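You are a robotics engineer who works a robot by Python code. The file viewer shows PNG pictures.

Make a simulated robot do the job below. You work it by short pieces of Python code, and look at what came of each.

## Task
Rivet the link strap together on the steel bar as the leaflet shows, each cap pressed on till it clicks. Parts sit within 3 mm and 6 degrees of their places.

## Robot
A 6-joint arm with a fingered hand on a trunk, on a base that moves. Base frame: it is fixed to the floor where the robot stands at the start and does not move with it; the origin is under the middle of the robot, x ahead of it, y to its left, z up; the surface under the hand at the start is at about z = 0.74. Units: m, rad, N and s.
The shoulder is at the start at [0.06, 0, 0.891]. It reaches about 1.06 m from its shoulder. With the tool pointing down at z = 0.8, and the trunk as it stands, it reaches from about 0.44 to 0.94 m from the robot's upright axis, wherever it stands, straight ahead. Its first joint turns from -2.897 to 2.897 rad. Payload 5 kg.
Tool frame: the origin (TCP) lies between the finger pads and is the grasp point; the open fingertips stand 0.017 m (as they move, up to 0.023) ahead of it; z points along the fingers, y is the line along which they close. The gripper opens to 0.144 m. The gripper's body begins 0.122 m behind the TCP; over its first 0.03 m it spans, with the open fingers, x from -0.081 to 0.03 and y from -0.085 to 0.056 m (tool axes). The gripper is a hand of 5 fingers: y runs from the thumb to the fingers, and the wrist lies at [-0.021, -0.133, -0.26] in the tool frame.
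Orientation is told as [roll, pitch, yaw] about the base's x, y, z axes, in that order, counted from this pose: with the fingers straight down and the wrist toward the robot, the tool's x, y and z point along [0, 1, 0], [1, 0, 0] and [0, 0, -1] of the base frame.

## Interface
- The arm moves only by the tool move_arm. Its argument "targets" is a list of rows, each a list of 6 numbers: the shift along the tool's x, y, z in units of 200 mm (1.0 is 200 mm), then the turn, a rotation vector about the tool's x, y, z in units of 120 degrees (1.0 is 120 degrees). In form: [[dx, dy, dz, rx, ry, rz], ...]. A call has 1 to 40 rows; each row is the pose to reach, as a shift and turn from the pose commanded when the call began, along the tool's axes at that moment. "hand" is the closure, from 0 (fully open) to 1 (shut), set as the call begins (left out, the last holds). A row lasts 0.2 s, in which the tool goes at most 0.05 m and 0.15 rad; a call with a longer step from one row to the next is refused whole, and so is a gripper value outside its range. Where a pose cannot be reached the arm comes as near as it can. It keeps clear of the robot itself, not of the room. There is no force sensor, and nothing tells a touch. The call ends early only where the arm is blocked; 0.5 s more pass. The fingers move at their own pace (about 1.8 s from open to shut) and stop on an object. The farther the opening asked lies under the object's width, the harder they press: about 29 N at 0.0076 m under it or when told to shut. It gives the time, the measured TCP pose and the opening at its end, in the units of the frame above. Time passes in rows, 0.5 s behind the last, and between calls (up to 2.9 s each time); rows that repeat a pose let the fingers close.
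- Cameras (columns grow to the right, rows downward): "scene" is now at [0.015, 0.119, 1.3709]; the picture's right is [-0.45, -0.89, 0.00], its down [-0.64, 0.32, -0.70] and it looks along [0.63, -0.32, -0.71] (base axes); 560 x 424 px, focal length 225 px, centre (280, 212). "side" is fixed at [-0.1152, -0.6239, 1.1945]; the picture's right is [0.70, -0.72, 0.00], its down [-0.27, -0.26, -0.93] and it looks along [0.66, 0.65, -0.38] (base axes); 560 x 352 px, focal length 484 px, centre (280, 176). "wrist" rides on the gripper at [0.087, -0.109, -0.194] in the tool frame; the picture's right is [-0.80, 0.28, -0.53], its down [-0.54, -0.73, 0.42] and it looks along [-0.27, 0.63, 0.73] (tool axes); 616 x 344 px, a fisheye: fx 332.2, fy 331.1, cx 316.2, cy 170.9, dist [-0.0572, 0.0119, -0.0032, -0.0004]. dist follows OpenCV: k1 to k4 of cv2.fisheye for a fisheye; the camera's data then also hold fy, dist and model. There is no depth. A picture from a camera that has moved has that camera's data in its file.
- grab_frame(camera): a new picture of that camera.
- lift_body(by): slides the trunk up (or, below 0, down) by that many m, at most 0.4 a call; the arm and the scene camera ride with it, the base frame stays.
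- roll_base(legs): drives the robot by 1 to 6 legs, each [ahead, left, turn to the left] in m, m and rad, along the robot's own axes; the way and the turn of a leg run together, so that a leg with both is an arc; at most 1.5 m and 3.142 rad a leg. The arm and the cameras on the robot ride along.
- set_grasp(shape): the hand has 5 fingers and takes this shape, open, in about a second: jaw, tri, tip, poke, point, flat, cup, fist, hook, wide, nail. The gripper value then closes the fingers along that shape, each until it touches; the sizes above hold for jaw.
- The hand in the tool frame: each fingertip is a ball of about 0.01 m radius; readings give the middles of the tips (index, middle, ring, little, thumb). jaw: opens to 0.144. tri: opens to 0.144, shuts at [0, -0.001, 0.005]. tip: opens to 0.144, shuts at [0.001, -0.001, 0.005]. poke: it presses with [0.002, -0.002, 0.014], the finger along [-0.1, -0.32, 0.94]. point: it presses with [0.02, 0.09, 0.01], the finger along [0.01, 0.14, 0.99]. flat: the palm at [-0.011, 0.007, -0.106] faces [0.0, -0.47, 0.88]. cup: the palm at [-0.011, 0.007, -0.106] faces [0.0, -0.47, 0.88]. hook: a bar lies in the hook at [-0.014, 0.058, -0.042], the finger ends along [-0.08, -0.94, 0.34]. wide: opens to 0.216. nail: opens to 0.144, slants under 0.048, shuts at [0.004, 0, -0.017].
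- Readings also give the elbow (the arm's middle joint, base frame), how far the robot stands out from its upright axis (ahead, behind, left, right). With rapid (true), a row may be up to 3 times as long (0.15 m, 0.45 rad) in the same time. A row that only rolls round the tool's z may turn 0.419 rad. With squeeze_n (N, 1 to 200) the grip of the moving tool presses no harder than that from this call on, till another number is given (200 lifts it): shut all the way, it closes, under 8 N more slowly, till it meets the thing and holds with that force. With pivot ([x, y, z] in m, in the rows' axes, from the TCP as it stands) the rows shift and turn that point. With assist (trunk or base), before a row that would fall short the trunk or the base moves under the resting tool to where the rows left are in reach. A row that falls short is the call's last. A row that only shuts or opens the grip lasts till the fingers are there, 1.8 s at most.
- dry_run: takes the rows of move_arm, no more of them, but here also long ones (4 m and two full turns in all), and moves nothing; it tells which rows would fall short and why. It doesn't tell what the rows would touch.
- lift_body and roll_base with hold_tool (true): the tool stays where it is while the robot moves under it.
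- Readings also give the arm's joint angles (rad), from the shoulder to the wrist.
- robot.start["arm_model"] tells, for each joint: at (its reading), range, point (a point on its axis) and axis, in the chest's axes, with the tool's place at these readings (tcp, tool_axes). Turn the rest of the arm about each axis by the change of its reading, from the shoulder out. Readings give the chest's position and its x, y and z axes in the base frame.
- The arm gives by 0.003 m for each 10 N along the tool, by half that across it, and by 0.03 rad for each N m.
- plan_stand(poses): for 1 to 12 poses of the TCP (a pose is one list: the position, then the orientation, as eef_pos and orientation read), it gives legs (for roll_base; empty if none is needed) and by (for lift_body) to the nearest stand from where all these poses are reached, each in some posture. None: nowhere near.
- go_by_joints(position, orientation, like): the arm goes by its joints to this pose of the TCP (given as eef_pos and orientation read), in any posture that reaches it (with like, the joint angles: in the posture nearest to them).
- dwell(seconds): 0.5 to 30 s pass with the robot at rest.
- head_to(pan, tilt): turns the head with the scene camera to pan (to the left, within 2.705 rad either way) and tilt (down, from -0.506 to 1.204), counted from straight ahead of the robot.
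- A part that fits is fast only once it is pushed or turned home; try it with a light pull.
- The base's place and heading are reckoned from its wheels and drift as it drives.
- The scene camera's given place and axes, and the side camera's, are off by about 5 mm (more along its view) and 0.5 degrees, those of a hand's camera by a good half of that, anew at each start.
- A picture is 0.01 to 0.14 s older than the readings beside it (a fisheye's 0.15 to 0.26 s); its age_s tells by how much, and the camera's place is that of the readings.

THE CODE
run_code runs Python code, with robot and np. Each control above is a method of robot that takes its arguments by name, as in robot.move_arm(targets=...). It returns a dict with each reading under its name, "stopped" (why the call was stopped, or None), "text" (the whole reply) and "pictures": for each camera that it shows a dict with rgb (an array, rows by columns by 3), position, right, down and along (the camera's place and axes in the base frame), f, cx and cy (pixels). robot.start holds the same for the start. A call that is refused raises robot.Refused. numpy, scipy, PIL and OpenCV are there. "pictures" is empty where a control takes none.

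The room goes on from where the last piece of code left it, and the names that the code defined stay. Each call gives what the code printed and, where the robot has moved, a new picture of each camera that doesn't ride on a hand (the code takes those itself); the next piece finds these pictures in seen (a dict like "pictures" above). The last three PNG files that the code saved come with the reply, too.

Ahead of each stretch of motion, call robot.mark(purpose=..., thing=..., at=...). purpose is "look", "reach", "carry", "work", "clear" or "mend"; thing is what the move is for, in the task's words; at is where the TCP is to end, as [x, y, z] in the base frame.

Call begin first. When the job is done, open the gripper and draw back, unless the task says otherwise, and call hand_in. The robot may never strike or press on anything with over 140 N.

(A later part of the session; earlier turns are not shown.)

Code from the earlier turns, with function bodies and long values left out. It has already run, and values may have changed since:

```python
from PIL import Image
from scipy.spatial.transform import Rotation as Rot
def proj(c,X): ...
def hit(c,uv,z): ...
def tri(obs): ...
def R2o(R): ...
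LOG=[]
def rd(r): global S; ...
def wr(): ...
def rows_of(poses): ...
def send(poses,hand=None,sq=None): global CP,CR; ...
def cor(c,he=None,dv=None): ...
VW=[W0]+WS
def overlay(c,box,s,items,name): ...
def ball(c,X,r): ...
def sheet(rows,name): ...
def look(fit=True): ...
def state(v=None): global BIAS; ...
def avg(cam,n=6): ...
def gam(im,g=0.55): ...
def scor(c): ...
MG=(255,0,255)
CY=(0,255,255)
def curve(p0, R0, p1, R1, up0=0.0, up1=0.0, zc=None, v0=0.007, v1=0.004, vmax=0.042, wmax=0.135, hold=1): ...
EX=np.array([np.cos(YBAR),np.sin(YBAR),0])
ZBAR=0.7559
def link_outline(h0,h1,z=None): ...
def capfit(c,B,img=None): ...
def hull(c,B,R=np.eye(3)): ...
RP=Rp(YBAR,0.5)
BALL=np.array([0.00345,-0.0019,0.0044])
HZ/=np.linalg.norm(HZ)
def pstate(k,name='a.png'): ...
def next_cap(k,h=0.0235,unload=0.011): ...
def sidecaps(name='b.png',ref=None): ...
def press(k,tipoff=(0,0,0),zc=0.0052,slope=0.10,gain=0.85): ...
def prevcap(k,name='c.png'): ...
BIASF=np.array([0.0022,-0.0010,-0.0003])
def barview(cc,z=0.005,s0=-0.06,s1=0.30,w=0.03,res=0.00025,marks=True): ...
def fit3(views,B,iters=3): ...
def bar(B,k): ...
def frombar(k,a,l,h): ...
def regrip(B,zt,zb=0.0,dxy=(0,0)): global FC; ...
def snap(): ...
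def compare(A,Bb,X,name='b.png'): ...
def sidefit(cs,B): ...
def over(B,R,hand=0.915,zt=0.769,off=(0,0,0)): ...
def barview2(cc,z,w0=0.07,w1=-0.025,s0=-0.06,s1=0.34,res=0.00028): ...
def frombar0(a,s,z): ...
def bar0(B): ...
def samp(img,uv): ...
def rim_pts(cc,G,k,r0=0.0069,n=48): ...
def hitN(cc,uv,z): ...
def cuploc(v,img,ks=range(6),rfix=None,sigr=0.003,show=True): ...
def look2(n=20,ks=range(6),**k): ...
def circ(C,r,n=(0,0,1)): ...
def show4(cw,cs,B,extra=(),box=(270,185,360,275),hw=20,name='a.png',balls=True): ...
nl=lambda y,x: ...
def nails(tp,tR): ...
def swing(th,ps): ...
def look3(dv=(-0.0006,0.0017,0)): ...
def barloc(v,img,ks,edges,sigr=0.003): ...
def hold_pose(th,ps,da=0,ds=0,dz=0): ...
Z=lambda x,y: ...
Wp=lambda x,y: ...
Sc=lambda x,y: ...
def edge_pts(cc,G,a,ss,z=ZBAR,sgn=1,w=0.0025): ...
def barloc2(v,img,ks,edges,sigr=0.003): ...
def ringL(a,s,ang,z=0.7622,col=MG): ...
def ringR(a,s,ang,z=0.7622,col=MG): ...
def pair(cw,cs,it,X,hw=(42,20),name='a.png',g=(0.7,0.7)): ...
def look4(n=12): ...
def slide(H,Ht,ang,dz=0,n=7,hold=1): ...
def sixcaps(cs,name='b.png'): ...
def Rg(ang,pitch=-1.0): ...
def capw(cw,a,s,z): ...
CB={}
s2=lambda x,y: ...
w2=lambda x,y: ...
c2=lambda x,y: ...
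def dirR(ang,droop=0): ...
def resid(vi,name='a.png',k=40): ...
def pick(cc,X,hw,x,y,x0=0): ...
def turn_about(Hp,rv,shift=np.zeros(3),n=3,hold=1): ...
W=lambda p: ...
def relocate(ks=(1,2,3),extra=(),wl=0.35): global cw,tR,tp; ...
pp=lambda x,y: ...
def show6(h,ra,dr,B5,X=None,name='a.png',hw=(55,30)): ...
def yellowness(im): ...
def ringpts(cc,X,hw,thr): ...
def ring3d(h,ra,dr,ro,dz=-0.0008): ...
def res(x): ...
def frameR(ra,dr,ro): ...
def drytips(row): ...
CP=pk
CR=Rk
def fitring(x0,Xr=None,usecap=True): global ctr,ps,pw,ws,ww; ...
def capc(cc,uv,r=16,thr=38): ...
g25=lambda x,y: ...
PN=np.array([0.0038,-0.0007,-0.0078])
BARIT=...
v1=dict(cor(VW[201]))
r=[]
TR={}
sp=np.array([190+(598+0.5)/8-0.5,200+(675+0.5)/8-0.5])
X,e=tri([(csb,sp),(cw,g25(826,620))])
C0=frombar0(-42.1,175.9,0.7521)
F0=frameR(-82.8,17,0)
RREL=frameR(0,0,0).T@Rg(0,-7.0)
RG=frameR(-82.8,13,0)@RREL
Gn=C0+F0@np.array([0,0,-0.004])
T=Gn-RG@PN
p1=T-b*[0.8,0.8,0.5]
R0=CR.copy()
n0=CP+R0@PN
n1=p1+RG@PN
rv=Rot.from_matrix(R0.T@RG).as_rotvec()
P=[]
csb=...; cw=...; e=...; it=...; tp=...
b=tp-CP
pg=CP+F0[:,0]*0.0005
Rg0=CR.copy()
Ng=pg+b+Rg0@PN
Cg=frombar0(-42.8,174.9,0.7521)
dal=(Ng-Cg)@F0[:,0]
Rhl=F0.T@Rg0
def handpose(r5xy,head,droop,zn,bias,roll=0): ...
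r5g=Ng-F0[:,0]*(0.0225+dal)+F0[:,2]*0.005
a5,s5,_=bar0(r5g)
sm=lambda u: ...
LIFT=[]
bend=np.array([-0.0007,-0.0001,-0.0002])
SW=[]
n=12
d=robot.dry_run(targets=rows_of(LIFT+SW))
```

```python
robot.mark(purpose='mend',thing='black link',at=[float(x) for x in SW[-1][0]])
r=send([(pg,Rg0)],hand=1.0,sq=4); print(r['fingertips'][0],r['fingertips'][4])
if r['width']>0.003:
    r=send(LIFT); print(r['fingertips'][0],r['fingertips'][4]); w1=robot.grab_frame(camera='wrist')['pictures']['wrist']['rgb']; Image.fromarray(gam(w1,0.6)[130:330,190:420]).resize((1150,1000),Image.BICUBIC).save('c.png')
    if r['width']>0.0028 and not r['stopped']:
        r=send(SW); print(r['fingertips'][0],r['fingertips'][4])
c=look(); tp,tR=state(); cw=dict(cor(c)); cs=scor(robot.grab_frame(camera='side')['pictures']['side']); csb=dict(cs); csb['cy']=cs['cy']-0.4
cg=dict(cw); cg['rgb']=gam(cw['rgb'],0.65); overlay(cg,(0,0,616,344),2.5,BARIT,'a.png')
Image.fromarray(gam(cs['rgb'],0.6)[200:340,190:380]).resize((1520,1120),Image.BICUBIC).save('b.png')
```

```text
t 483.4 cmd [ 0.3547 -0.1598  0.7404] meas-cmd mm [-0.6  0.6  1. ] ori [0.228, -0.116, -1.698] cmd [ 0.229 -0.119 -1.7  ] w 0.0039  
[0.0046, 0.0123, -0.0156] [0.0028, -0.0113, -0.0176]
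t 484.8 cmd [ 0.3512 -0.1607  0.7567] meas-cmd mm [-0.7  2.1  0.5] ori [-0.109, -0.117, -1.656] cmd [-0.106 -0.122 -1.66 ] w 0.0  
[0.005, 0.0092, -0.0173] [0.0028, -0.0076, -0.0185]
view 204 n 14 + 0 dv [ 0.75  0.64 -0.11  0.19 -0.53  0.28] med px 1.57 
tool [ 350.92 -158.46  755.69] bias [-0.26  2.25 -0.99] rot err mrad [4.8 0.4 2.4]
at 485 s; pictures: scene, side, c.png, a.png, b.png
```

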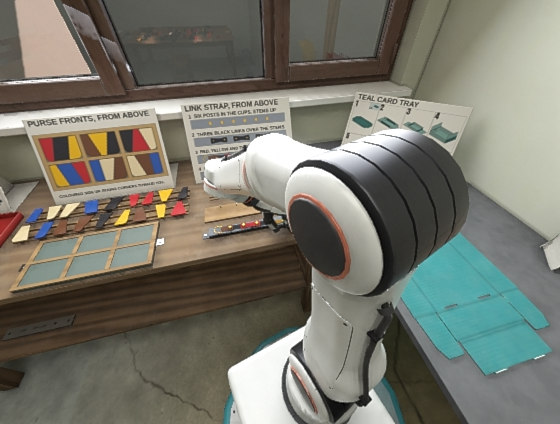

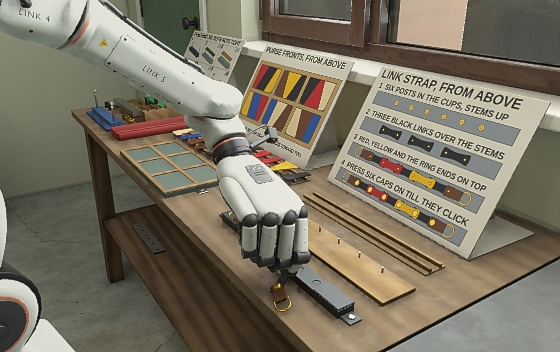

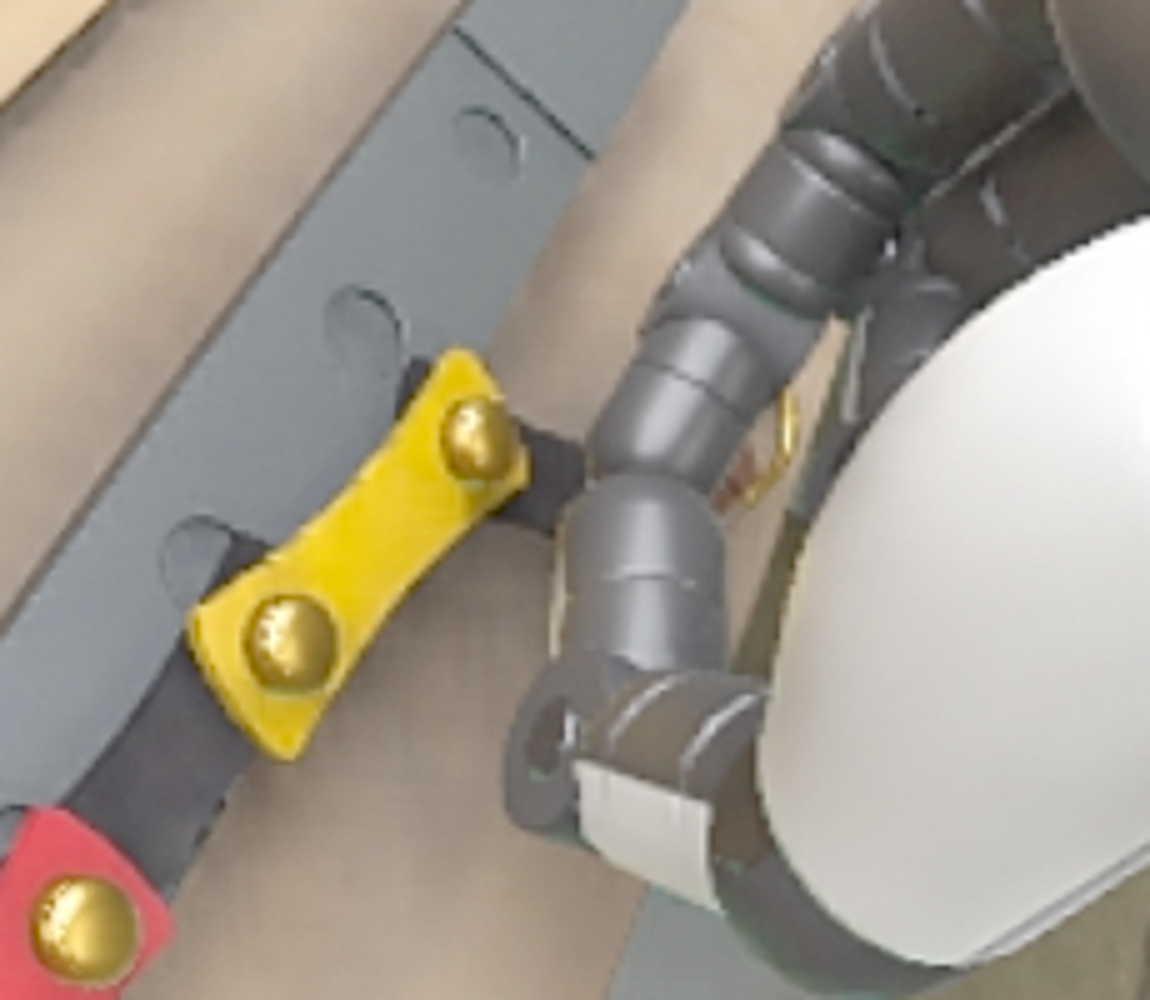

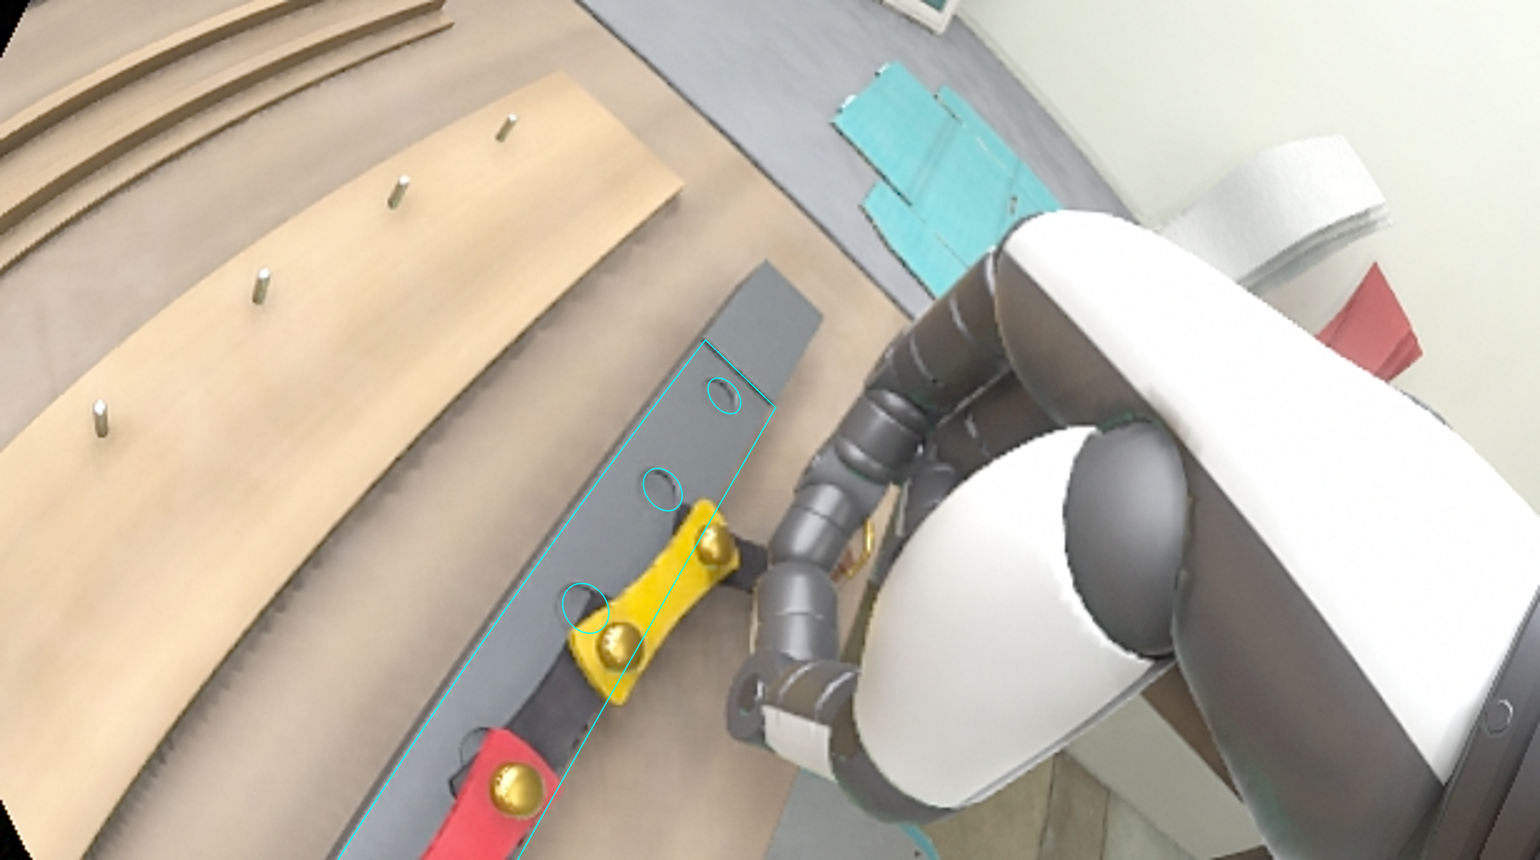

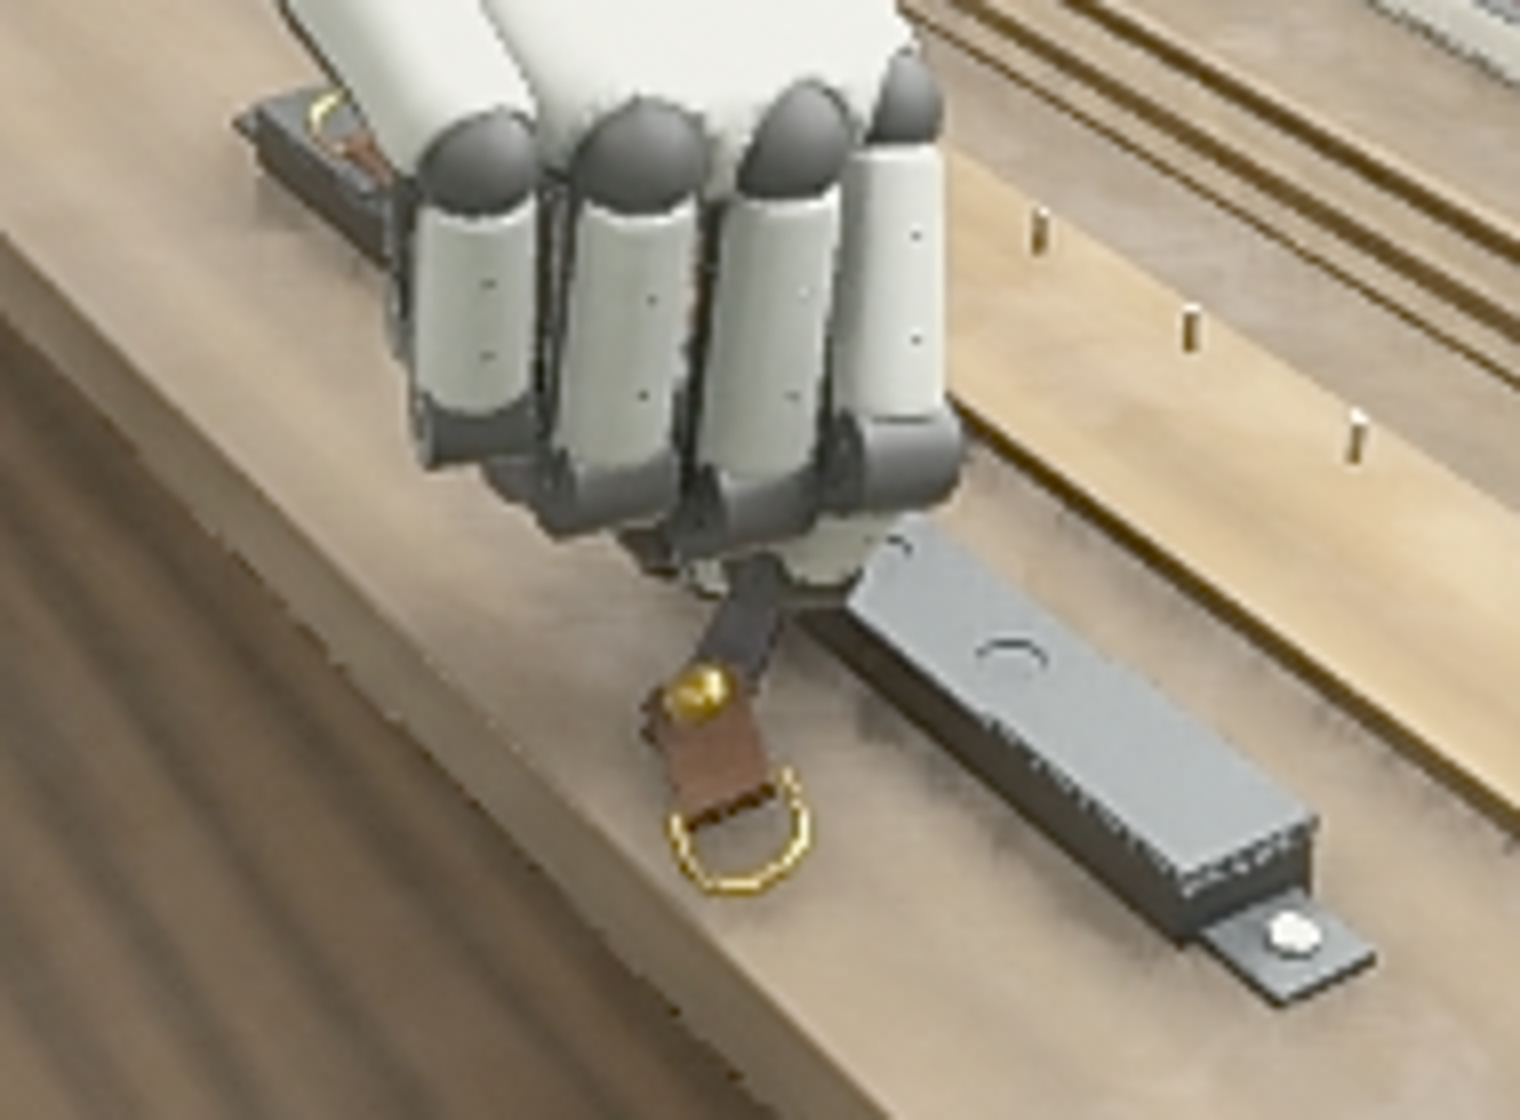

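```python
for L in LOG:
    if L['t']<262 and L['width']<0.016 and L.get('shape')=='nail':
        print(L['t'],np.round(L['CP'],4) if 'CP' in L else None,'z',L['eef_pos'][2],'ori',L['orientation'],'w',L['width'],np.round(L['fingertips'][0],4),np.round(L['fingertips'][4],4))
```

```text
752] w 0.0071 [ 0.0038  0.0146 -0.0146] [ 0.0031 -0.0163 -0.0172]
115.0 [ 0.3902 -0.1987  0.76  ] z 0.7585 ori [0.0, 0.0, -0.262] w 0.0062 [ 0.0038  0.0146 -0.0146] [ 0.0031 -0.0149 -0.0176]
116.1 [ 0.3908 -0.1998  0.7601] z 0.7591 ori [-0.002, 0.001, -0.35] w 0.0063 [ 0.0038  0.0146 -0.0146] [ 0.0036 -0.0145 -0.0175]
117.4 [ 0.3904 -0.1996  0.7533] z 0.7517 ori [-0.001, 0.002, -0.348] w 0.0073 [ 0.0038  0.0146 -0.0146] [ 0.0044 -0.0148 -0.018 ]
118.3 [ 0.3904 -0.1996  0.7521] z 0.7513 ori [-0.001, 0.0, -0.348] w 0.0098 [ 0.0032  0.0147 -0.0154] [ 0.0036 -0.0171 -0.0183]
122.7 [ 0.5791 -0.2478  0.767 ] z 0.7667 ori [-0.003, 0.0, -1.794] w 0.0127 [ 0.0035  0.0167 -0.0162] [ 0.0036 -0.0171 -0.0183]
123.7 [ 0.5807 -0.2468  0.7463] z 0.746 ori [-0.004, 0.0, -1.794] w 0.0127 [ 0.0035  0.0167 -0.0162] [ 0.0036 -0.0171 -0.0183]
124.8 [ 0.5807 -0.2468  0.7463] z 0.746 ori [-0.004, 0.0, -1.796] w 0.0086 [ 0.0043  0.0148 -0.0155] [ 0.0028 -0.0159 -0.0182]
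128.5 [ 0.4201 -0.0655  0.7607] z 0.7605 ori [0.004, -0.001, -0.276] w 0.008 [ 0.0041  0.0147 -0.0149] [ 0.0028 -0.0159 -0.0182]
129.4 [ 0.4198 -0.0645  0.758 ] z 0.7583 ori [0.001, 0.0, -0.242] w 0.008 [ 0.0041  0.0147 -0.0149] [ 0.0028 -0.0159 -0.0182]
130.8 [ 0.4194 -0.0662  0.7519] z 0.753 ori [0.002, 0.002, -0.282] w 0.008 [ 0.0041  0.0147 -0.0149] [ 0.0027 -0.015  -0.0177]
132.1 [ 0.4194 -0.0662  0.7511] z 0.7531 ori [0.001, -0.001, -0.278] w 0.0137 [ 0.0045  0.0177 -0.016 ] [ 0.0029 -0.0182 -0.0183]
135.9 [ 0.6027 -0.1877  0.767 ] z 0.7663 ori [-0.001, -0.003, 1.366] w 0.0136 [ 0.0042  0.017  -0.0159] [ 0.0029 -0.0182 -0.0183]
137.0 [ 0.6043 -0.1882  0.7462] z 0.7458 ori [0.001, -0.005, 1.366] w 0.0136 [ 0.0042  0.017  -0.0159] [ 0.0029 -0.0182 -0.0183]
138.1 [ 0.6043 -0.1882  0.7462] z 0.7457 ori [-0.001, -0.003, 1.366] w 0.0079 [ 0.0049  0.0142 -0.0166] [ 0.0034 -0.0151 -0.0192]
142.0 [ 0.4007 -0.1522  0.76  ] z 0.7592 ori [-0.003, -0.002, -0.22] w 0.0066 [ 0.0049  0.0142 -0.0166] [ 0.0034 -0.0151 -0.0192]
143.6 [ 0.4017 -0.1538  0.754 ] z 0.7542 ori [-0.003, -0.001, -0.209] w 0.0066 [ 0.0049  0.0142 -0.0166] [ 0.0034 -0.0151 -0.0192]
144.5 [ 0.4017 -0.1538  0.7527] z 0.7539 ori [-0.003, -0.001, -0.209] w 0.0104 [ 0.0039  0.0163 -0.0151] [ 0.0035 -0.0177 -0.0173]
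150.5 [ 0.5745 -0.296   0.7448] z 0.7462 ori [-0.001, 0.003, 1.355] w 0.0114 [ 0.0039  0.016  -0.0156] [ 0.0032 -0.0183 -0.0172]
151.8 [ 0.5745 -0.296   0.7678] z 0.7667 ori [-0.001, 0.003, 1.357] w 0.011 [ 0.005   0.0156 -0.0152] [ 0.0029 -0.0186 -0.018 ]
155.3 [ 0.3825 -0.2369  0.7609] z 0.761 ori [-0.001, 0.003, -0.229] w 0.011 [ 0.005   0.0156 -0.0152] [ 0.0029 -0.0186 -0.018 ]
157.1 [ 0.3829 -0.237   0.7555] z 0.756 ori [-0.001, 0.003, -0.227] w 0.0112 [ 0.0038  0.0149 -0.0159] [ 0.0032 -0.0179 -0.0175]
165.3 [ 0.6342 -0.0041  0.7462] z 0.7463 ori [0.001, 0.002, -1.79] w 0.0123 [ 0.0049  0.0159 -0.0162] [ 0.0028 -0.0197 -0.0177]
166.5 [ 0.6342 -0.0041  0.7692] z 0.7699 ori [0.001, 0.002, -1.79] w 0.0122 [ 0.0049  0.0159 -0.0162] [ 0.0028 -0.0197 -0.0177]
170.5 [0.4409 0.0167 0.7617] z 0.7617 ori [0.005, 0.002, -0.231] w 0.0111 [ 0.0041  0.0155 -0.0145] [ 0.0029 -0.0185 -0.0173]
171.1 [0.4393 0.0176 0.759 ] z 0.7594 ori [0.005, 0.0, -0.231] w 0.0111 [ 0.0041  0.0155 -0.0145] [ 0.0029 -0.0185 -0.0173]
172.2 [0.4398 0.0177 0.754 ] z 0.7541 ori [0.007, 0.002, -0.231] w 0.0112 [ 0.0041  0.0155 -0.0145] [ 0.0029 -0.0185 -0.0173]
179.6 [ 0.4632 -0.3132  0.7455] z 0.7447 ori [0.001, -0.003, -0.227] w 0.0033 [ 0.0049  0.0108 -0.0148] [ 0.0028 -0.014  -0.0184]
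180.8 [ 0.4632 -0.3132  0.7675] z 0.7661 ori [0.001, -0.003, -0.229] w 0.0 [ 0.0044  0.0076 -0.0167] [ 0.0033 -0.011  -0.0193]
182.2 [ 0.4621 -0.3139  0.7402] z 0.7417 ori [0.004, -0.005, -0.228] w 0.0149 [ 0.0041  0.0168 -0.0159] [ 0.0028 -0.019  -0.0177]
182.9 [ 0.4621 -0.3139  0.7407] z 0.7427 ori [0.004, -0.005, -0.228] w 0.0046 [ 0.0046  0.0129 -0.0161] [ 0.0033 -0.0143 -0.0168]
184.2 [ 0.4621 -0.3139  0.7647] z 0.764 ori [0.002, -0.002, -0.227] w 0.0049 [ 0.0044  0.0126 -0.0162] [ 0.0032 -0.0131 -0.0175]
186.4 [ 0.3858 -0.2199  0.7606] z 0.7601 ori [0.002, -0.002, -0.227] w 0.0048 [ 0.0044  0.0126 -0.0162] [ 0.0032 -0.0131 -0.0175]
187.1 [ 0.3874 -0.2205  0.7587] z 0.7573 ori [0.002, -0.002, -0.227] w 0.0048 [ 0.0044  0.0126 -0.0162] [ 0.0032 -0.0131 -0.0175]
187.6 None z 0.7573 ori [0.002, -0.002, -0.227] w 0.0048 [ 0.0044  0.0126 -0.0162] [ 0.0032 -0.0131 -0.0175]
188.5 [ 0.3871 -0.221   0.7565] z 0.756 ori [0.002, -0.002, -0.227] w 0.0048 [ 0.0044  0.0126 -0.0162] [ 0.0032 -0.0131 -0.0175]
189.6 [ 0.3868 -0.2216  0.7525] z 0.7535 ori [0.002, -0.003, -0.227] w 0.0058 [ 0.0053  0.0125 -0.0171] [ 0.0032 -0.0131 -0.0175]
190.8 [ 0.3868 -0.2216  0.7547] z 0.7535 ori [0.002, -0.002, -0.227] w 0.0151 [ 0.0033  0.0176 -0.0164] [ 0.0028 -0.019  -0.0178]
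194.1 [ 0.4631 -0.2332  0.7405] z 0.7419 ori [0.003, -0.002, -0.44] w 0.0135 [ 0.0055  0.0166 -0.017 ] [ 0.0027 -0.018  -0.0183]
195.4 [ 0.4631 -0.2332  0.7405] z 0.742 ori [0.003, -0.002, -0.44] w 0.0051 [ 0.0049  0.0124 -0.0154] [ 0.0028 -0.0138 -0.0185]
197.7 [ 0.3973 -0.1768  0.7597] z 0.7584 ori [0.006, -0.001, -0.234] w 0.0045 [ 0.0049  0.0124 -0.0154] [ 0.0028 -0.0138 -0.0185]
199.0 [ 0.3978 -0.1766  0.7543] z 0.755 ori [0.006, -0.003, -0.234] w 0.0052 [ 0.0048  0.0112 -0.0161] [ 0.0028 -0.0138 -0.0185]
205.3 [ 0.5437 -0.0949  0.7429] z 0.7409 ori [-0.002, 0.003, -0.35] w 0.0127 [ 0.0044  0.0173 -0.0147] [ 0.0031 -0.0176 -0.0173]
206.0 [ 0.543  -0.0939  0.7429] z 0.7426 ori [-0.001, 0.002, -0.35] w 0.0013 [ 0.0048  0.0121 -0.0141] [ 0.0035 -0.0138 -0.0177]
209.2 [ 0.4059 -0.1338  0.7597] z 0.7616 ori [0.002, 0.002, -0.232] w 0.0015 [ 0.0047  0.0102 -0.0145] [ 0.0027 -0.0147 -0.017 ]
210.3 [ 0.4058 -0.134   0.7577] z 0.7588 ori [0.002, 0.002, -0.232] w 0.0015 [ 0.0047  0.0102 -0.0145] [ 0.0027 -0.0147 -0.017 ]
211.5 [ 0.406  -0.1332  0.7549] z 0.7553 ori [0.002, 0.001, -0.232] w 0.0016 [ 0.0047  0.0102 -0.0145] [ 0.0027 -0.0147 -0.017 ]
217.5 [ 0.5125 -0.0212  0.7414] z 0.7412 ori [0.002, 0.002, -0.232] w 0.0134 [ 0.0038  0.0171 -0.0156] [ 0.0028 -0.0187 -0.0187]
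218.8 [ 0.5125 -0.0212  0.7414] z 0.7417 ori [0.002, 0.002, -0.232] w 0.004 [ 0.0046  0.0116 -0.0151] [ 0.0031 -0.0133 -0.0178]
221.3 [ 0.4158 -0.0889  0.7601] z 0.7594 ori [0.002, 0.002, -0.232] w 0.0036 [ 0.0057  0.0114 -0.0147] [ 0.0035 -0.0135 -0.0178]
222.1 [ 0.4168 -0.088   0.7597] z 0.7591 ori [0.0, 0.002, -0.23] w 0.0035 [ 0.0057  0.0114 -0.0147] [ 0.0035 -0.0135 -0.0178]
223.6 [ 0.4168 -0.0879  0.755 ] z 0.7568 ori [0.002, 0.002, -0.232] w 0.0038 [ 0.0046  0.012  -0.0153] [ 0.003  -0.0147 -0.0166]
224.7 [ 0.4168 -0.0879  0.7562] z 0.7564 ori [0.002, 0.002, -0.232] w 0.0144 [ 0.0041  0.0179 -0.016 ] [ 0.003  -0.0186 -0.0167]
229.3 [0.5631 0.032  0.7411] z 0.7422 ori [-0.003, -0.001, -1.01] w 0.014 [ 0.0037  0.0172 -0.0157] [ 0.0031 -0.0175 -0.0167]
230.0 [0.5631 0.032  0.7411] z 0.7423 ori [0.001, -0.002, -1.011] w 0.0028 [ 0.0045  0.0124 -0.0143] [ 0.0031 -0.0145 -0.0173]
234.0 [ 0.4258 -0.0447  0.7615] z 0.7626 ori [0.002, 0.0, -0.234] w 0.0019 [ 0.0045  0.0124 -0.0143] [ 0.0031 -0.0145 -0.0173]
234.9 [ 0.4257 -0.0458  0.7591] z 0.7584 ori [0.002, 0.0, -0.232] w 0.0025 [ 0.0045  0.0124 -0.0143] [ 0.0031 -0.0145 -0.0173]
236.7 [ 0.425  -0.0465  0.7549] z 0.7551 ori [0.002, 0.0, -0.234] w 0.0029 [ 0.0056  0.0113 -0.0157] [ 0.0044 -0.0131 -0.0179]
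243.1 [0.535  0.0362 0.7415] z 0.7413 ori [0.003, -0.001, -0.224] w 0.0134 [ 0.005  0.016 -0.017] [ 0.0041 -0.0176 -0.0188]
243.8 [0.535  0.0362 0.7415] z 0.7419 ori [0.004, -0.004, -0.226] w 0.0045 [ 0.0048  0.013  -0.016 ] [ 0.0034 -0.0131 -0.017 ]
246.5 [ 0.4359 -0.0003  0.7603] z 0.7594 ori [0.003, 0.0, -0.225] w 0.0054 [ 0.0048  0.013  -0.016 ] [ 0.0033 -0.0136 -0.0178]
248.1 [ 0.4361 -0.      0.7549] z 0.7559 ori [0.005, 0.0, -0.225] w 0.0061 [ 0.0048  0.013  -0.016 ] [ 0.0033 -0.0136 -0.0178]
249.3 [ 0.4361 -0.      0.7559] z 0.7555 ori [0.003, 0.0, -0.225] w 0.0155 [ 0.0041  0.0187 -0.0163] [ 0.0021 -0.0186 -0.0177]
at 485 s; pictures: none, as the robot has not moved
```

```python
print('RP',R2o(RP),'BALL',BALL,'BIASF',BIASF,'HZ',HZ); print([ (L['t'],L['eef_pos'],L['fingertips']) for L in LOG if L.get('shape')=='poke'][:2])
cw['rgb']=avg('wrist',20)['rgb']; cs=scor(avg('side',30)); csb=dict(cs); csb['cy']=cs['cy']-0.4
for k,q,zs in ((2,(517,790),(0.7634,)),(3,(620,646),(0.7637,)),(4,(714,545),(0.7605,0.7625))):
    for z in zs:
        B=hit(cw,g25(*q),z+0.002)-[0,0,0.002]
        for i in range(3): B,n,e=capfit(cw,B)
        print(k+1,bar0(B),n,e)
s8=lambda x,y:np.array([190+(x+0.5)/8-0.5,200+(y+0.5)/8-0.5])
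for z in (0.748,0.750): print('r6',bar0(hit(csb,s8(700,690),z+0.002)-[0,0,0.002]))
print('ring tip',bar0(hit(csb,s8(752,884),0.7435)),'corners',bar0(hit(csb,s8(676,822),0.7445)),bar0(hit(csb,s8(785,772),0.7465)))
```

```text
RP [ 0.05155392 -0.16342875 -0.23181396] BALL [ 0.00345 -0.0019   0.0044 ] BIASF [ 0.0022 -0.001  -0.0003] HZ [ 0.99716675  0.07522281 -0.        ]
[(252.4, [0.4359, 0.0013, 0.8161], [[0.0027, 0.0045, 0.006], [-0.0132, -0.0054, -0.0595], [-0.0347, -0.0099, -0.0724], [-0.0531, -0.0126, -0.0823], [0.015, 0.0022, -0.0557]]), (253.9, [0.4392, 0.0006, 0.7844], [[0.0034, 0.0, 0.0036], [-0.0131, -0.0058, -0.0664], [-0.0361, -0.0105, -0.0775], [-0.0533, -0.0117, -0.0882], [0.0099, -0.0035, -0.0579]])]
3 [ -5.48  83.52 763.4 ] 40 0.36
4 [ -9.5  127.16 763.7 ] 35 0.14
5 [-18.77 172.55 760.5 ] 32 0.29
5 [-18.16 170.77 762.5 ] 31 0.26
r6 [-51.63 194.21 748.  ]
r6 [-53.17 196.61 750.  ]
ring tip [-71.26 242.68 743.5 ] corners [-73.92 220.68 744.5 ] [-49.61 221.18 746.5 ]
at 485 s; pictures: none, as the robot has not moved
```

```python
RK=Rg(-35,0.0); Pb=frombar0(-53,167,0.7545); T=Pb-RK@BALL
up=np.r_[(CP[:2]*0.5+T[:2]*0.5),0.803]
P1=curve(CP,CR,up,RK,up0=0.012,up1=0.0,zc=0.803,v0=0.008,v1=0.012,hold=0)
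P2=curve(up,RK,T,RK,up0=0.0,up1=0.022,zc=0.795,v0=0.012,v1=0.003,hold=2)
for P in (P1+P2,): print(len(P),robot.dry_run(targets=rows_of(P))['text'][:200])
print(robot.dry_run(targets=rows_of([(T-0.008*EX,RK)]))['text'][:100])
robot.mark(purpose='mend',thing='black link',at=[float(x) for x in T])
send(P1); rd(robot.set_grasp(shape='poke')); send(P2,hand=1.0,sq=200)
c,cw,cs,tp,tR=look4(20); csb=dict(cs); csb['cy']=cs['cy']-0.4
FT=np.array(S['fingertips']); print(FT[0],'ball',bar0(tp+tR@FT[0]))
cg=dict(cw); cg['rgb']=gam(cw['rgb'],0.65); overlay(cg,(0,0,616,344),2.5,BARIT+[(ball(cw,tp+tR@FT[0],0.0091),(255,255,0))],'a.png')
Image.fromarray(gam(cs['rgb'],0.6)[200:340,190:380]).resize((1520,1120),Image.BICUBIC).save('b.png')
```

```text
15 would fall short: row 9 (row 9: the arm would meet the robot's body; short by 0.011 m and 0.035 rad; another posture of the arm reaches the last pose; with assist the robot looks for a place from whic
every row is in reach
fingertips at the last pose, as now bent (base frame): [[0.346, -0.152, 0.776]
t 486.8 cmd [ 0.3478 -0.1556  0.803 ] meas-cmd mm [-0.5 -0.1 -0.3] ori [-0.013, -0.007, -0.879] cmd [ 0.     0.    -0.838] w 0.0  
t 489.9 cmd [ 0.3444 -0.1506  0.7589] meas-cmd mm [-0.6 -0.  -1.8] ori [-0.005, -0.003, -0.883] cmd [ 0.     0.    -0.838] w 0.0  
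view 205 n 26 + 0 dv [ 0.1   1.2  -0.89  1.52  0.12 -0.45] med px 0.37 
tool [ 342.86 -150.44  758.17] bias [-1.53  0.11 -0.73] rot err mrad [ -4.9   2.5 -46. ]
[0.0037 0.0006 0.0044] ball [-52.21 168.61 753.75]
at 490 s; pictures: scene, side, a.png, b.png
```

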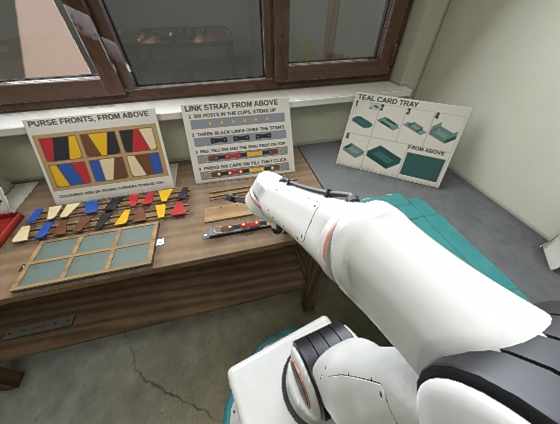

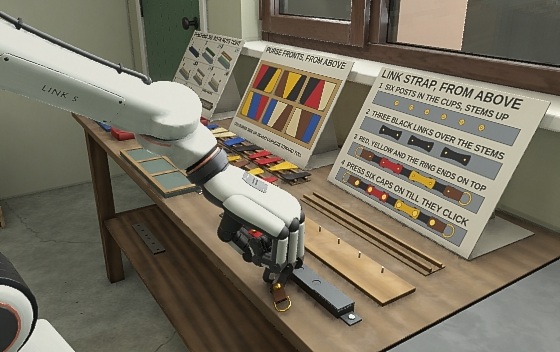

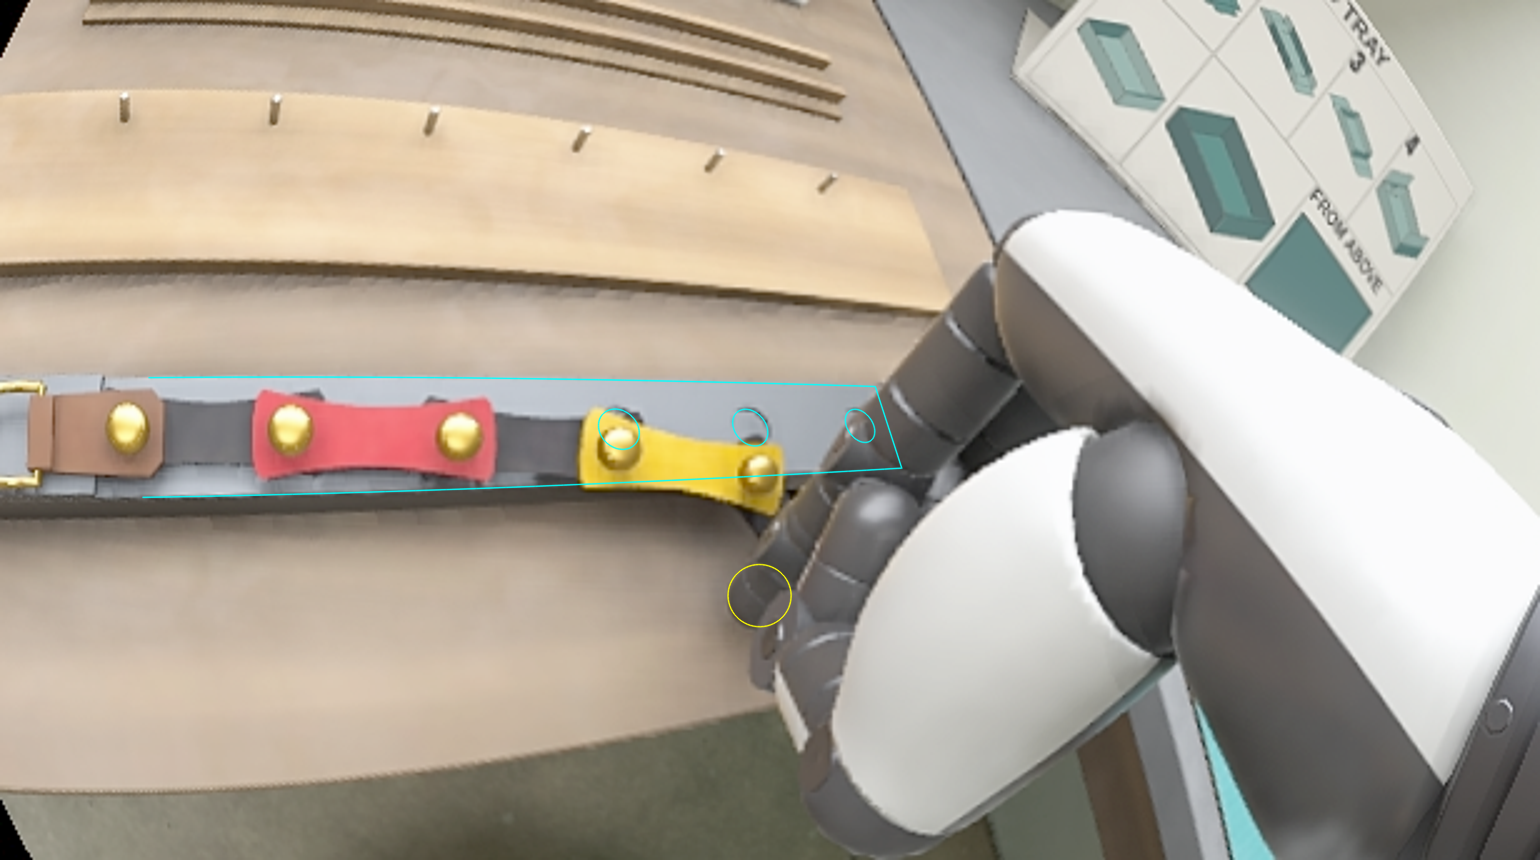

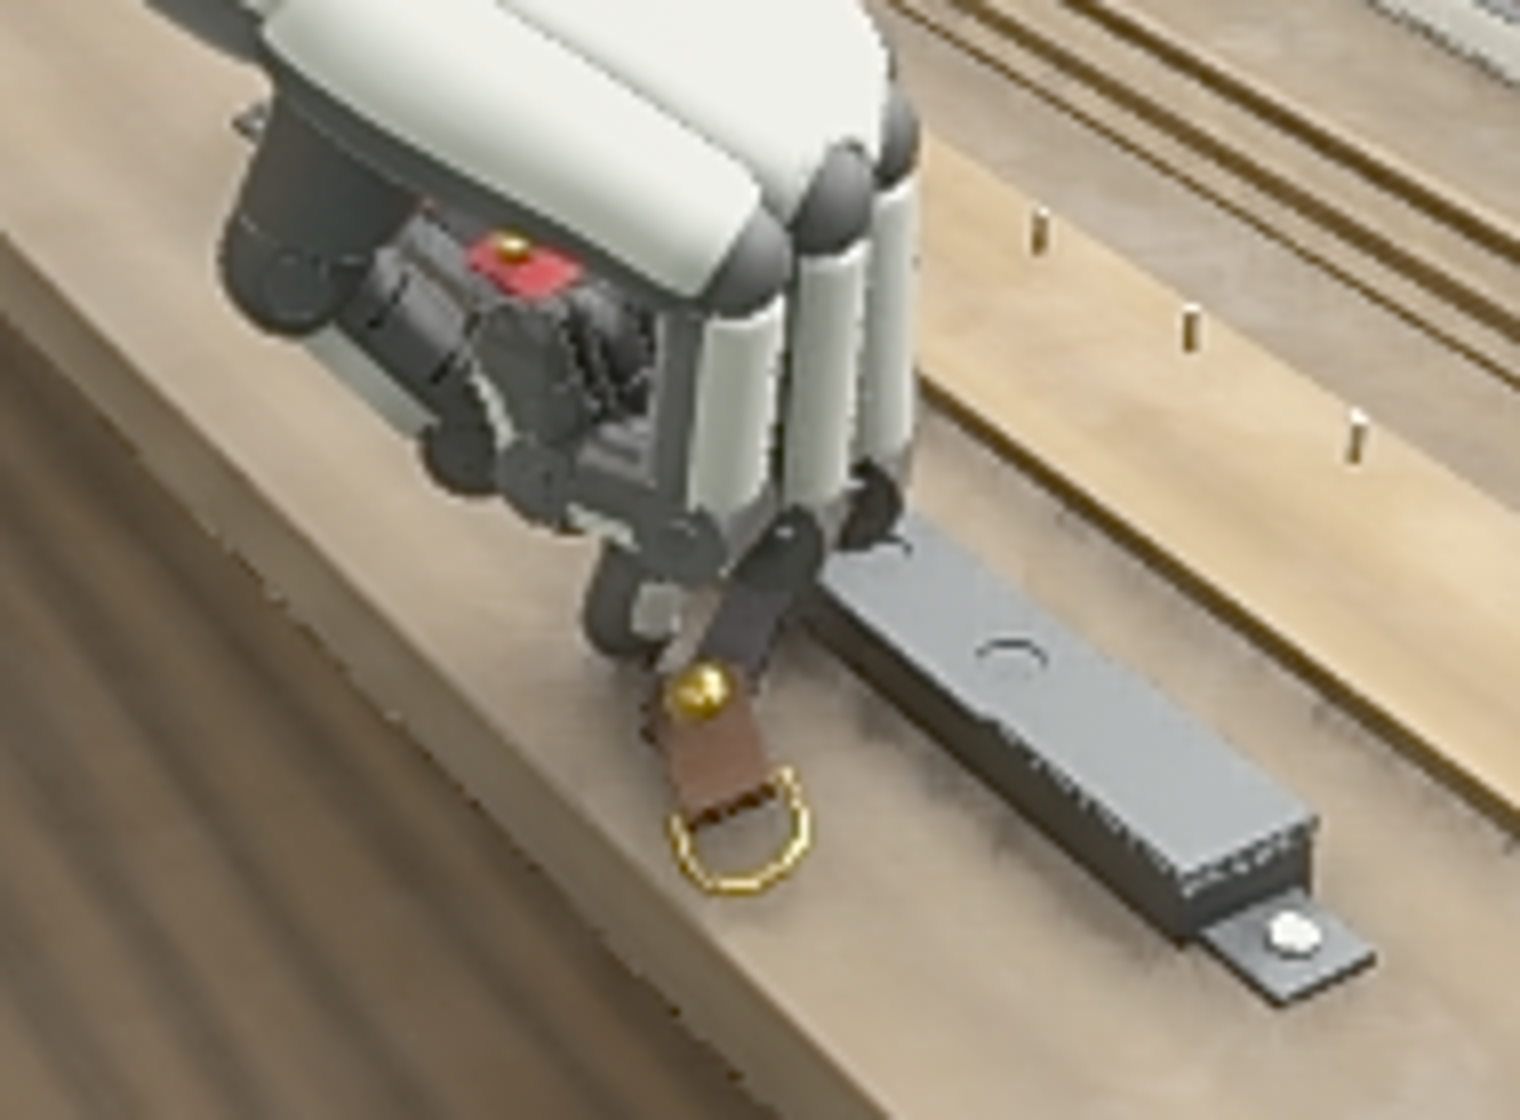

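```python
def resync():
    global CP,CR
    rng=np.random.default_rng(1); A=[];Y=[]; FT=np.array(S['fingertips'])
    for i in range(24):
        sh=CR.T@(rng.uniform(-0.03,0.03,3)+[0.06,0,0.04]); f=drytips(np.r_[sh/0.2,0,0,0])
        if f is not None: A.append(FT+sh); Y.append(f)
    A=np.concatenate(A);Y=np.concatenate(Y); Rk=Rot.align_vectors(Y-Y.mean(0),A-A.mean(0))[0].as_matrix(); pk=Y.mean(0)-Rk@A.mean(0)
    print('resync',np.round((pk-CP)*1000,2),np.round(Rot.from_matrix(Rk@CR.T).as_rotvec()*1000,1)); CP=pk; CR=Rk
resync(); tp,tR=state()
def go(P,**k):
    t=robot.dry_run(targets=rows_of(P))['text']
    if not t.startswith('every'): print('NOT SENT',t[:300]); return None
    r=send(P,**k)
    if 'out of reach' in r['text']: print('SHORT'); resync()
    return r
for k,q,zs in ((0,(127,428),(0.7627,)),(1,(290,429),(0.7627,)),(2,(460,435),(0.7634,)),(3,(619,447),(0.7637,)),(4,(760,471),(0.7605,))):
    for z in zs:
        B=hit(cw,g25(*q),z+0.002)-[0,0,0.002]
        for i in range(3): B,n,e=capfit(cw,B)
        print(k+1,bar0(B),n,e); CB[k]=B
v4=dict(cor(VW[204])); v4['rgb']=VW[204]['rgb']
for k in (2,3,4): print(k+1,bar0(fit3([(cw,1),(v4,1)],CB[k],5)))
cg=dict(cw); cg['rgb']=gam(cw['rgb'],0.65); a=overlay(cg,(0,130,130,215),10,[(circ(frombar(k,0,0,0),0.0063),CY) for k in (0,1)],None); b_=overlay(cg,(220,150,350,260),10,[(circ(frombar(k,0,0,0),0.0063),CY) for k in (3,4)]+[(link_outline(frombar0(-18,172,0.758),frombar0(-52,195.4,0.7455)),(0,255,0)),(ball(cw,tp+tR@FT[0],0.0091),(255,255,0))],None)
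Image.fromarray(a).save('a.png'); Image.fromarray(b_).save('b.png')
```

```text
resync [ 0.13 -0.91 -0.28] [ -9.1   0.6 -43.1]
tool [ 342.86 -150.44  758.17] bias [-1.66  1.02 -0.46] rot err mrad [ 4.2  1.8 -2.9]
1 [ -2.26  -3.42 762.7 ] 35 0.36
2 [ -3.    40.87 762.7 ] 40 0.25
3 [ -5.8   85.05 763.4 ] 40 0.36
4 [-10.01 128.91 763.7 ] 40 0.28
5 [-17.97 173.45 760.5 ] 35 0.38
3 [ -5.73  84.93 763.29]
4 [-10.3  128.28 764.29]
5 [-18.53 172.2  761.75]
at 490 s; pictures: scene, side, a.png, b.png
```

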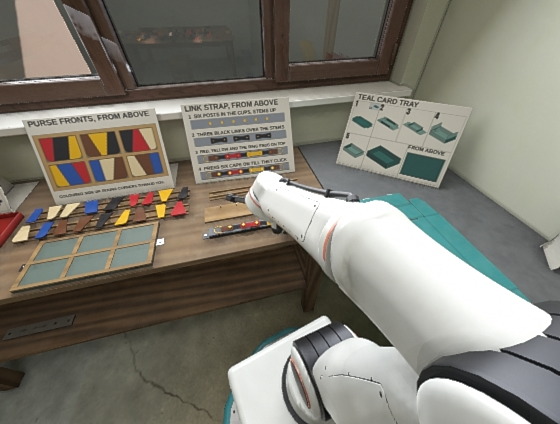

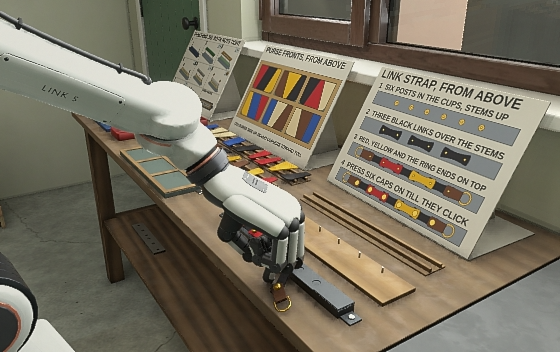

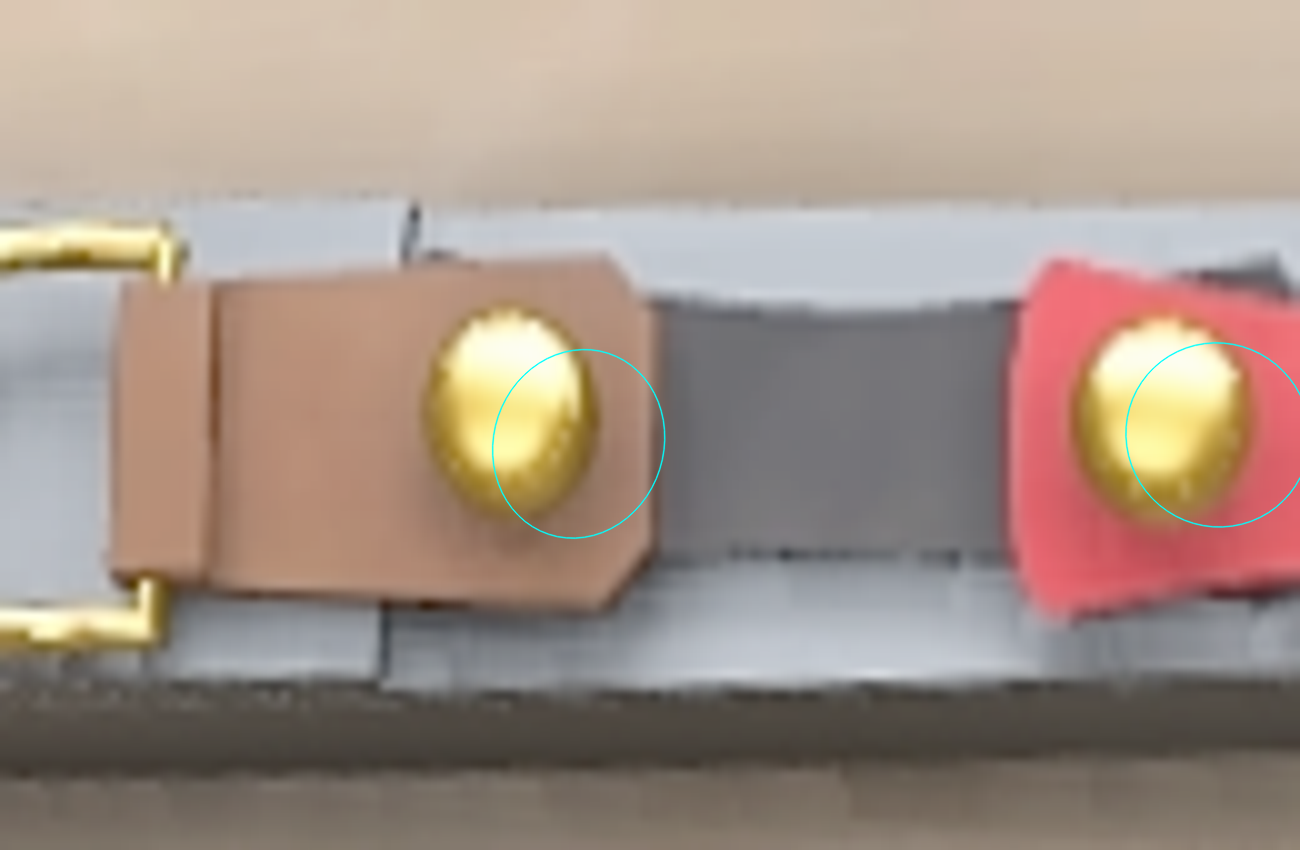

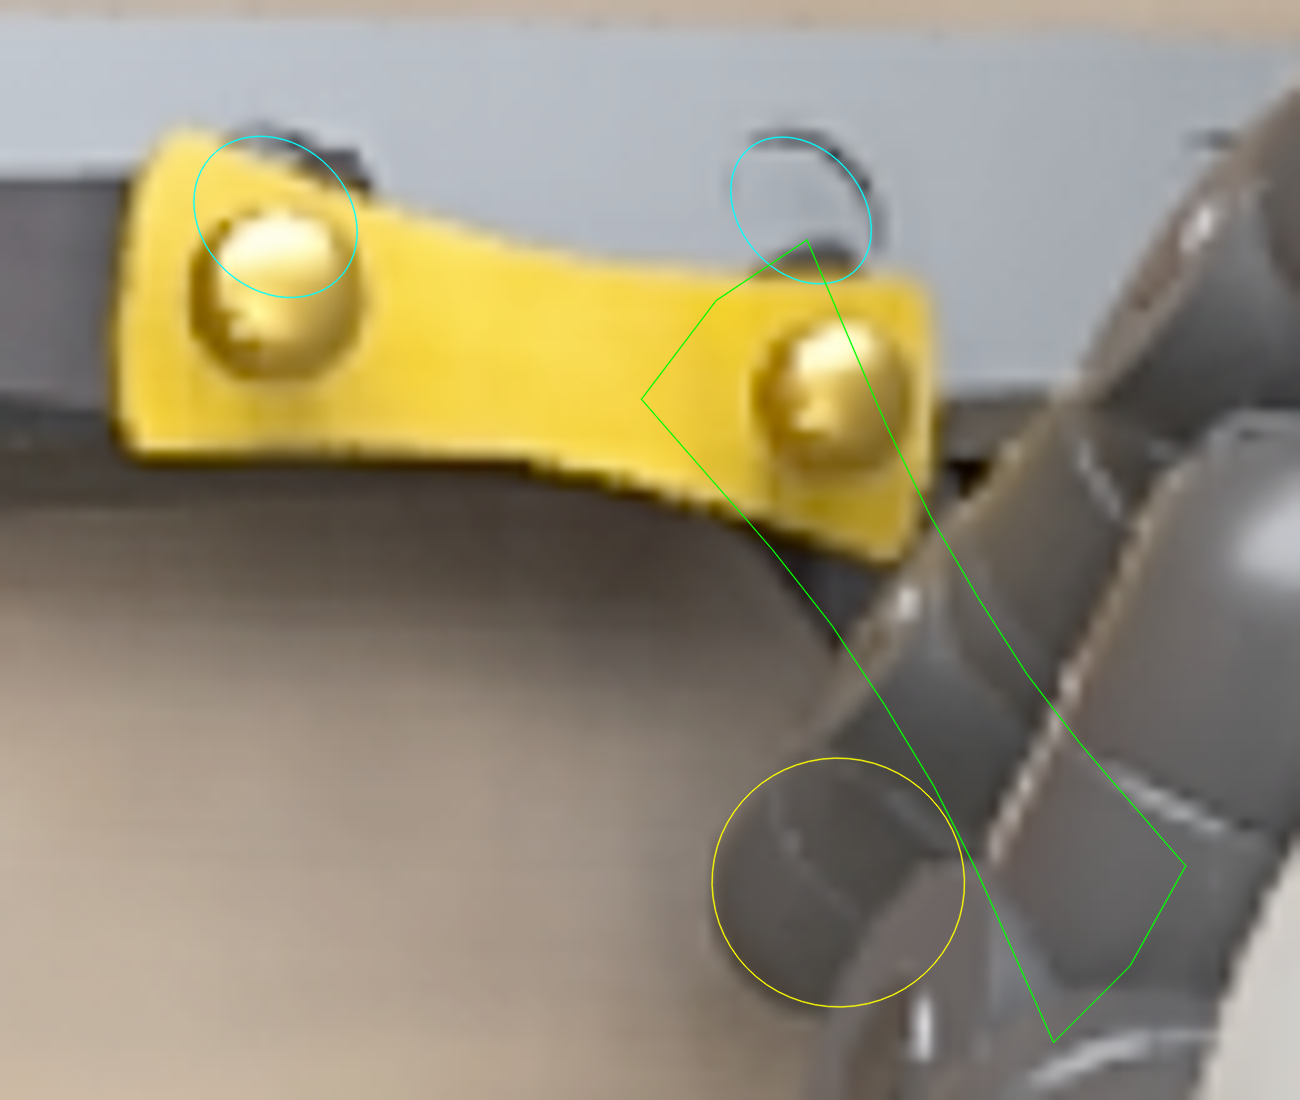

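```python
def ballpath(pts,step=0.004,hold=2,R=None):
    # pts: ball centres in bar coordinates (a,s,z), from where it is now
    FT=np.array(S['fingertips']); B0=tp+tR@FT[0]; Q=np.array([B0]+[frombar0(*p) for p in pts]); L=np.r_[0,np.cumsum(np.linalg.norm(np.diff(Q,axis=0),axis=1))]
    n=max(2,int(np.ceil(L[-1]/step))); u=np.linspace(0,1,n+1)[1:]; f=0.5*u+0.5*(3*u*u-2*u**3)
    out=[(CP+np.array([np.interp(x*L[-1],L,Q[:,k]) for k in range(3)])-B0,CR) for x in f]
    return out+[out[-1]]*hold
def survey(name='a.png',X=None,hw=(70,40),ks=range(5)):
    global c,cw,cs,tp,tR,csb,FT
    c,cw,cs,tp,tR=look4(12); csb=dict(cs); csb['cy']=cs['cy']-0.4; FT=np.array(S['fingertips']); print(FT[0],'ball',bar0(tp+tR@FT[0]))
    cg=dict(cw); cg['rgb']=gam(cw['rgb'],0.65); overlay(cg,(0,60,420,330),3.6,BARIT+[(circ(frombar(k,0,0,0),0.0063),CY) for k in (0,1,2)],name)
    Image.fromarray(gam(cs['rgb'],0.6)[215:330,215:370]).resize((1550,1150),Image.BICUBIC).save('b.png')
P=ballpath([(-47.5,175,0.7542),(-40,187,0.7555)])
robot.mark(purpose='mend',thing='black link',at=[float(x) for x in P[-1][0]])
go(P); survey()
```

```text
t 491.6 cmd [ 0.3523 -0.1721  0.7604] meas-cmd mm [ 0.1  0.3 -0.3] ori [-0.005, -0.003, -0.883] cmd [-0.006 -0.006 -0.882] w 0.0  
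view 206 n 31 + 0 dv [ 0.65 -0.78 -0.16  0.22 -0.45 -1.39] med px 0.47 
tool [ 351.78 -171.76  759.79] bias [-0.49  0.37 -0.58] rot err mrad [ 3.5  2.4 -3.7]
[0.0026 0.0013 0.0053] ball [-38.84 188.68 754.48]
at 497 s; pictures: scene, side, a.png, b.png
```

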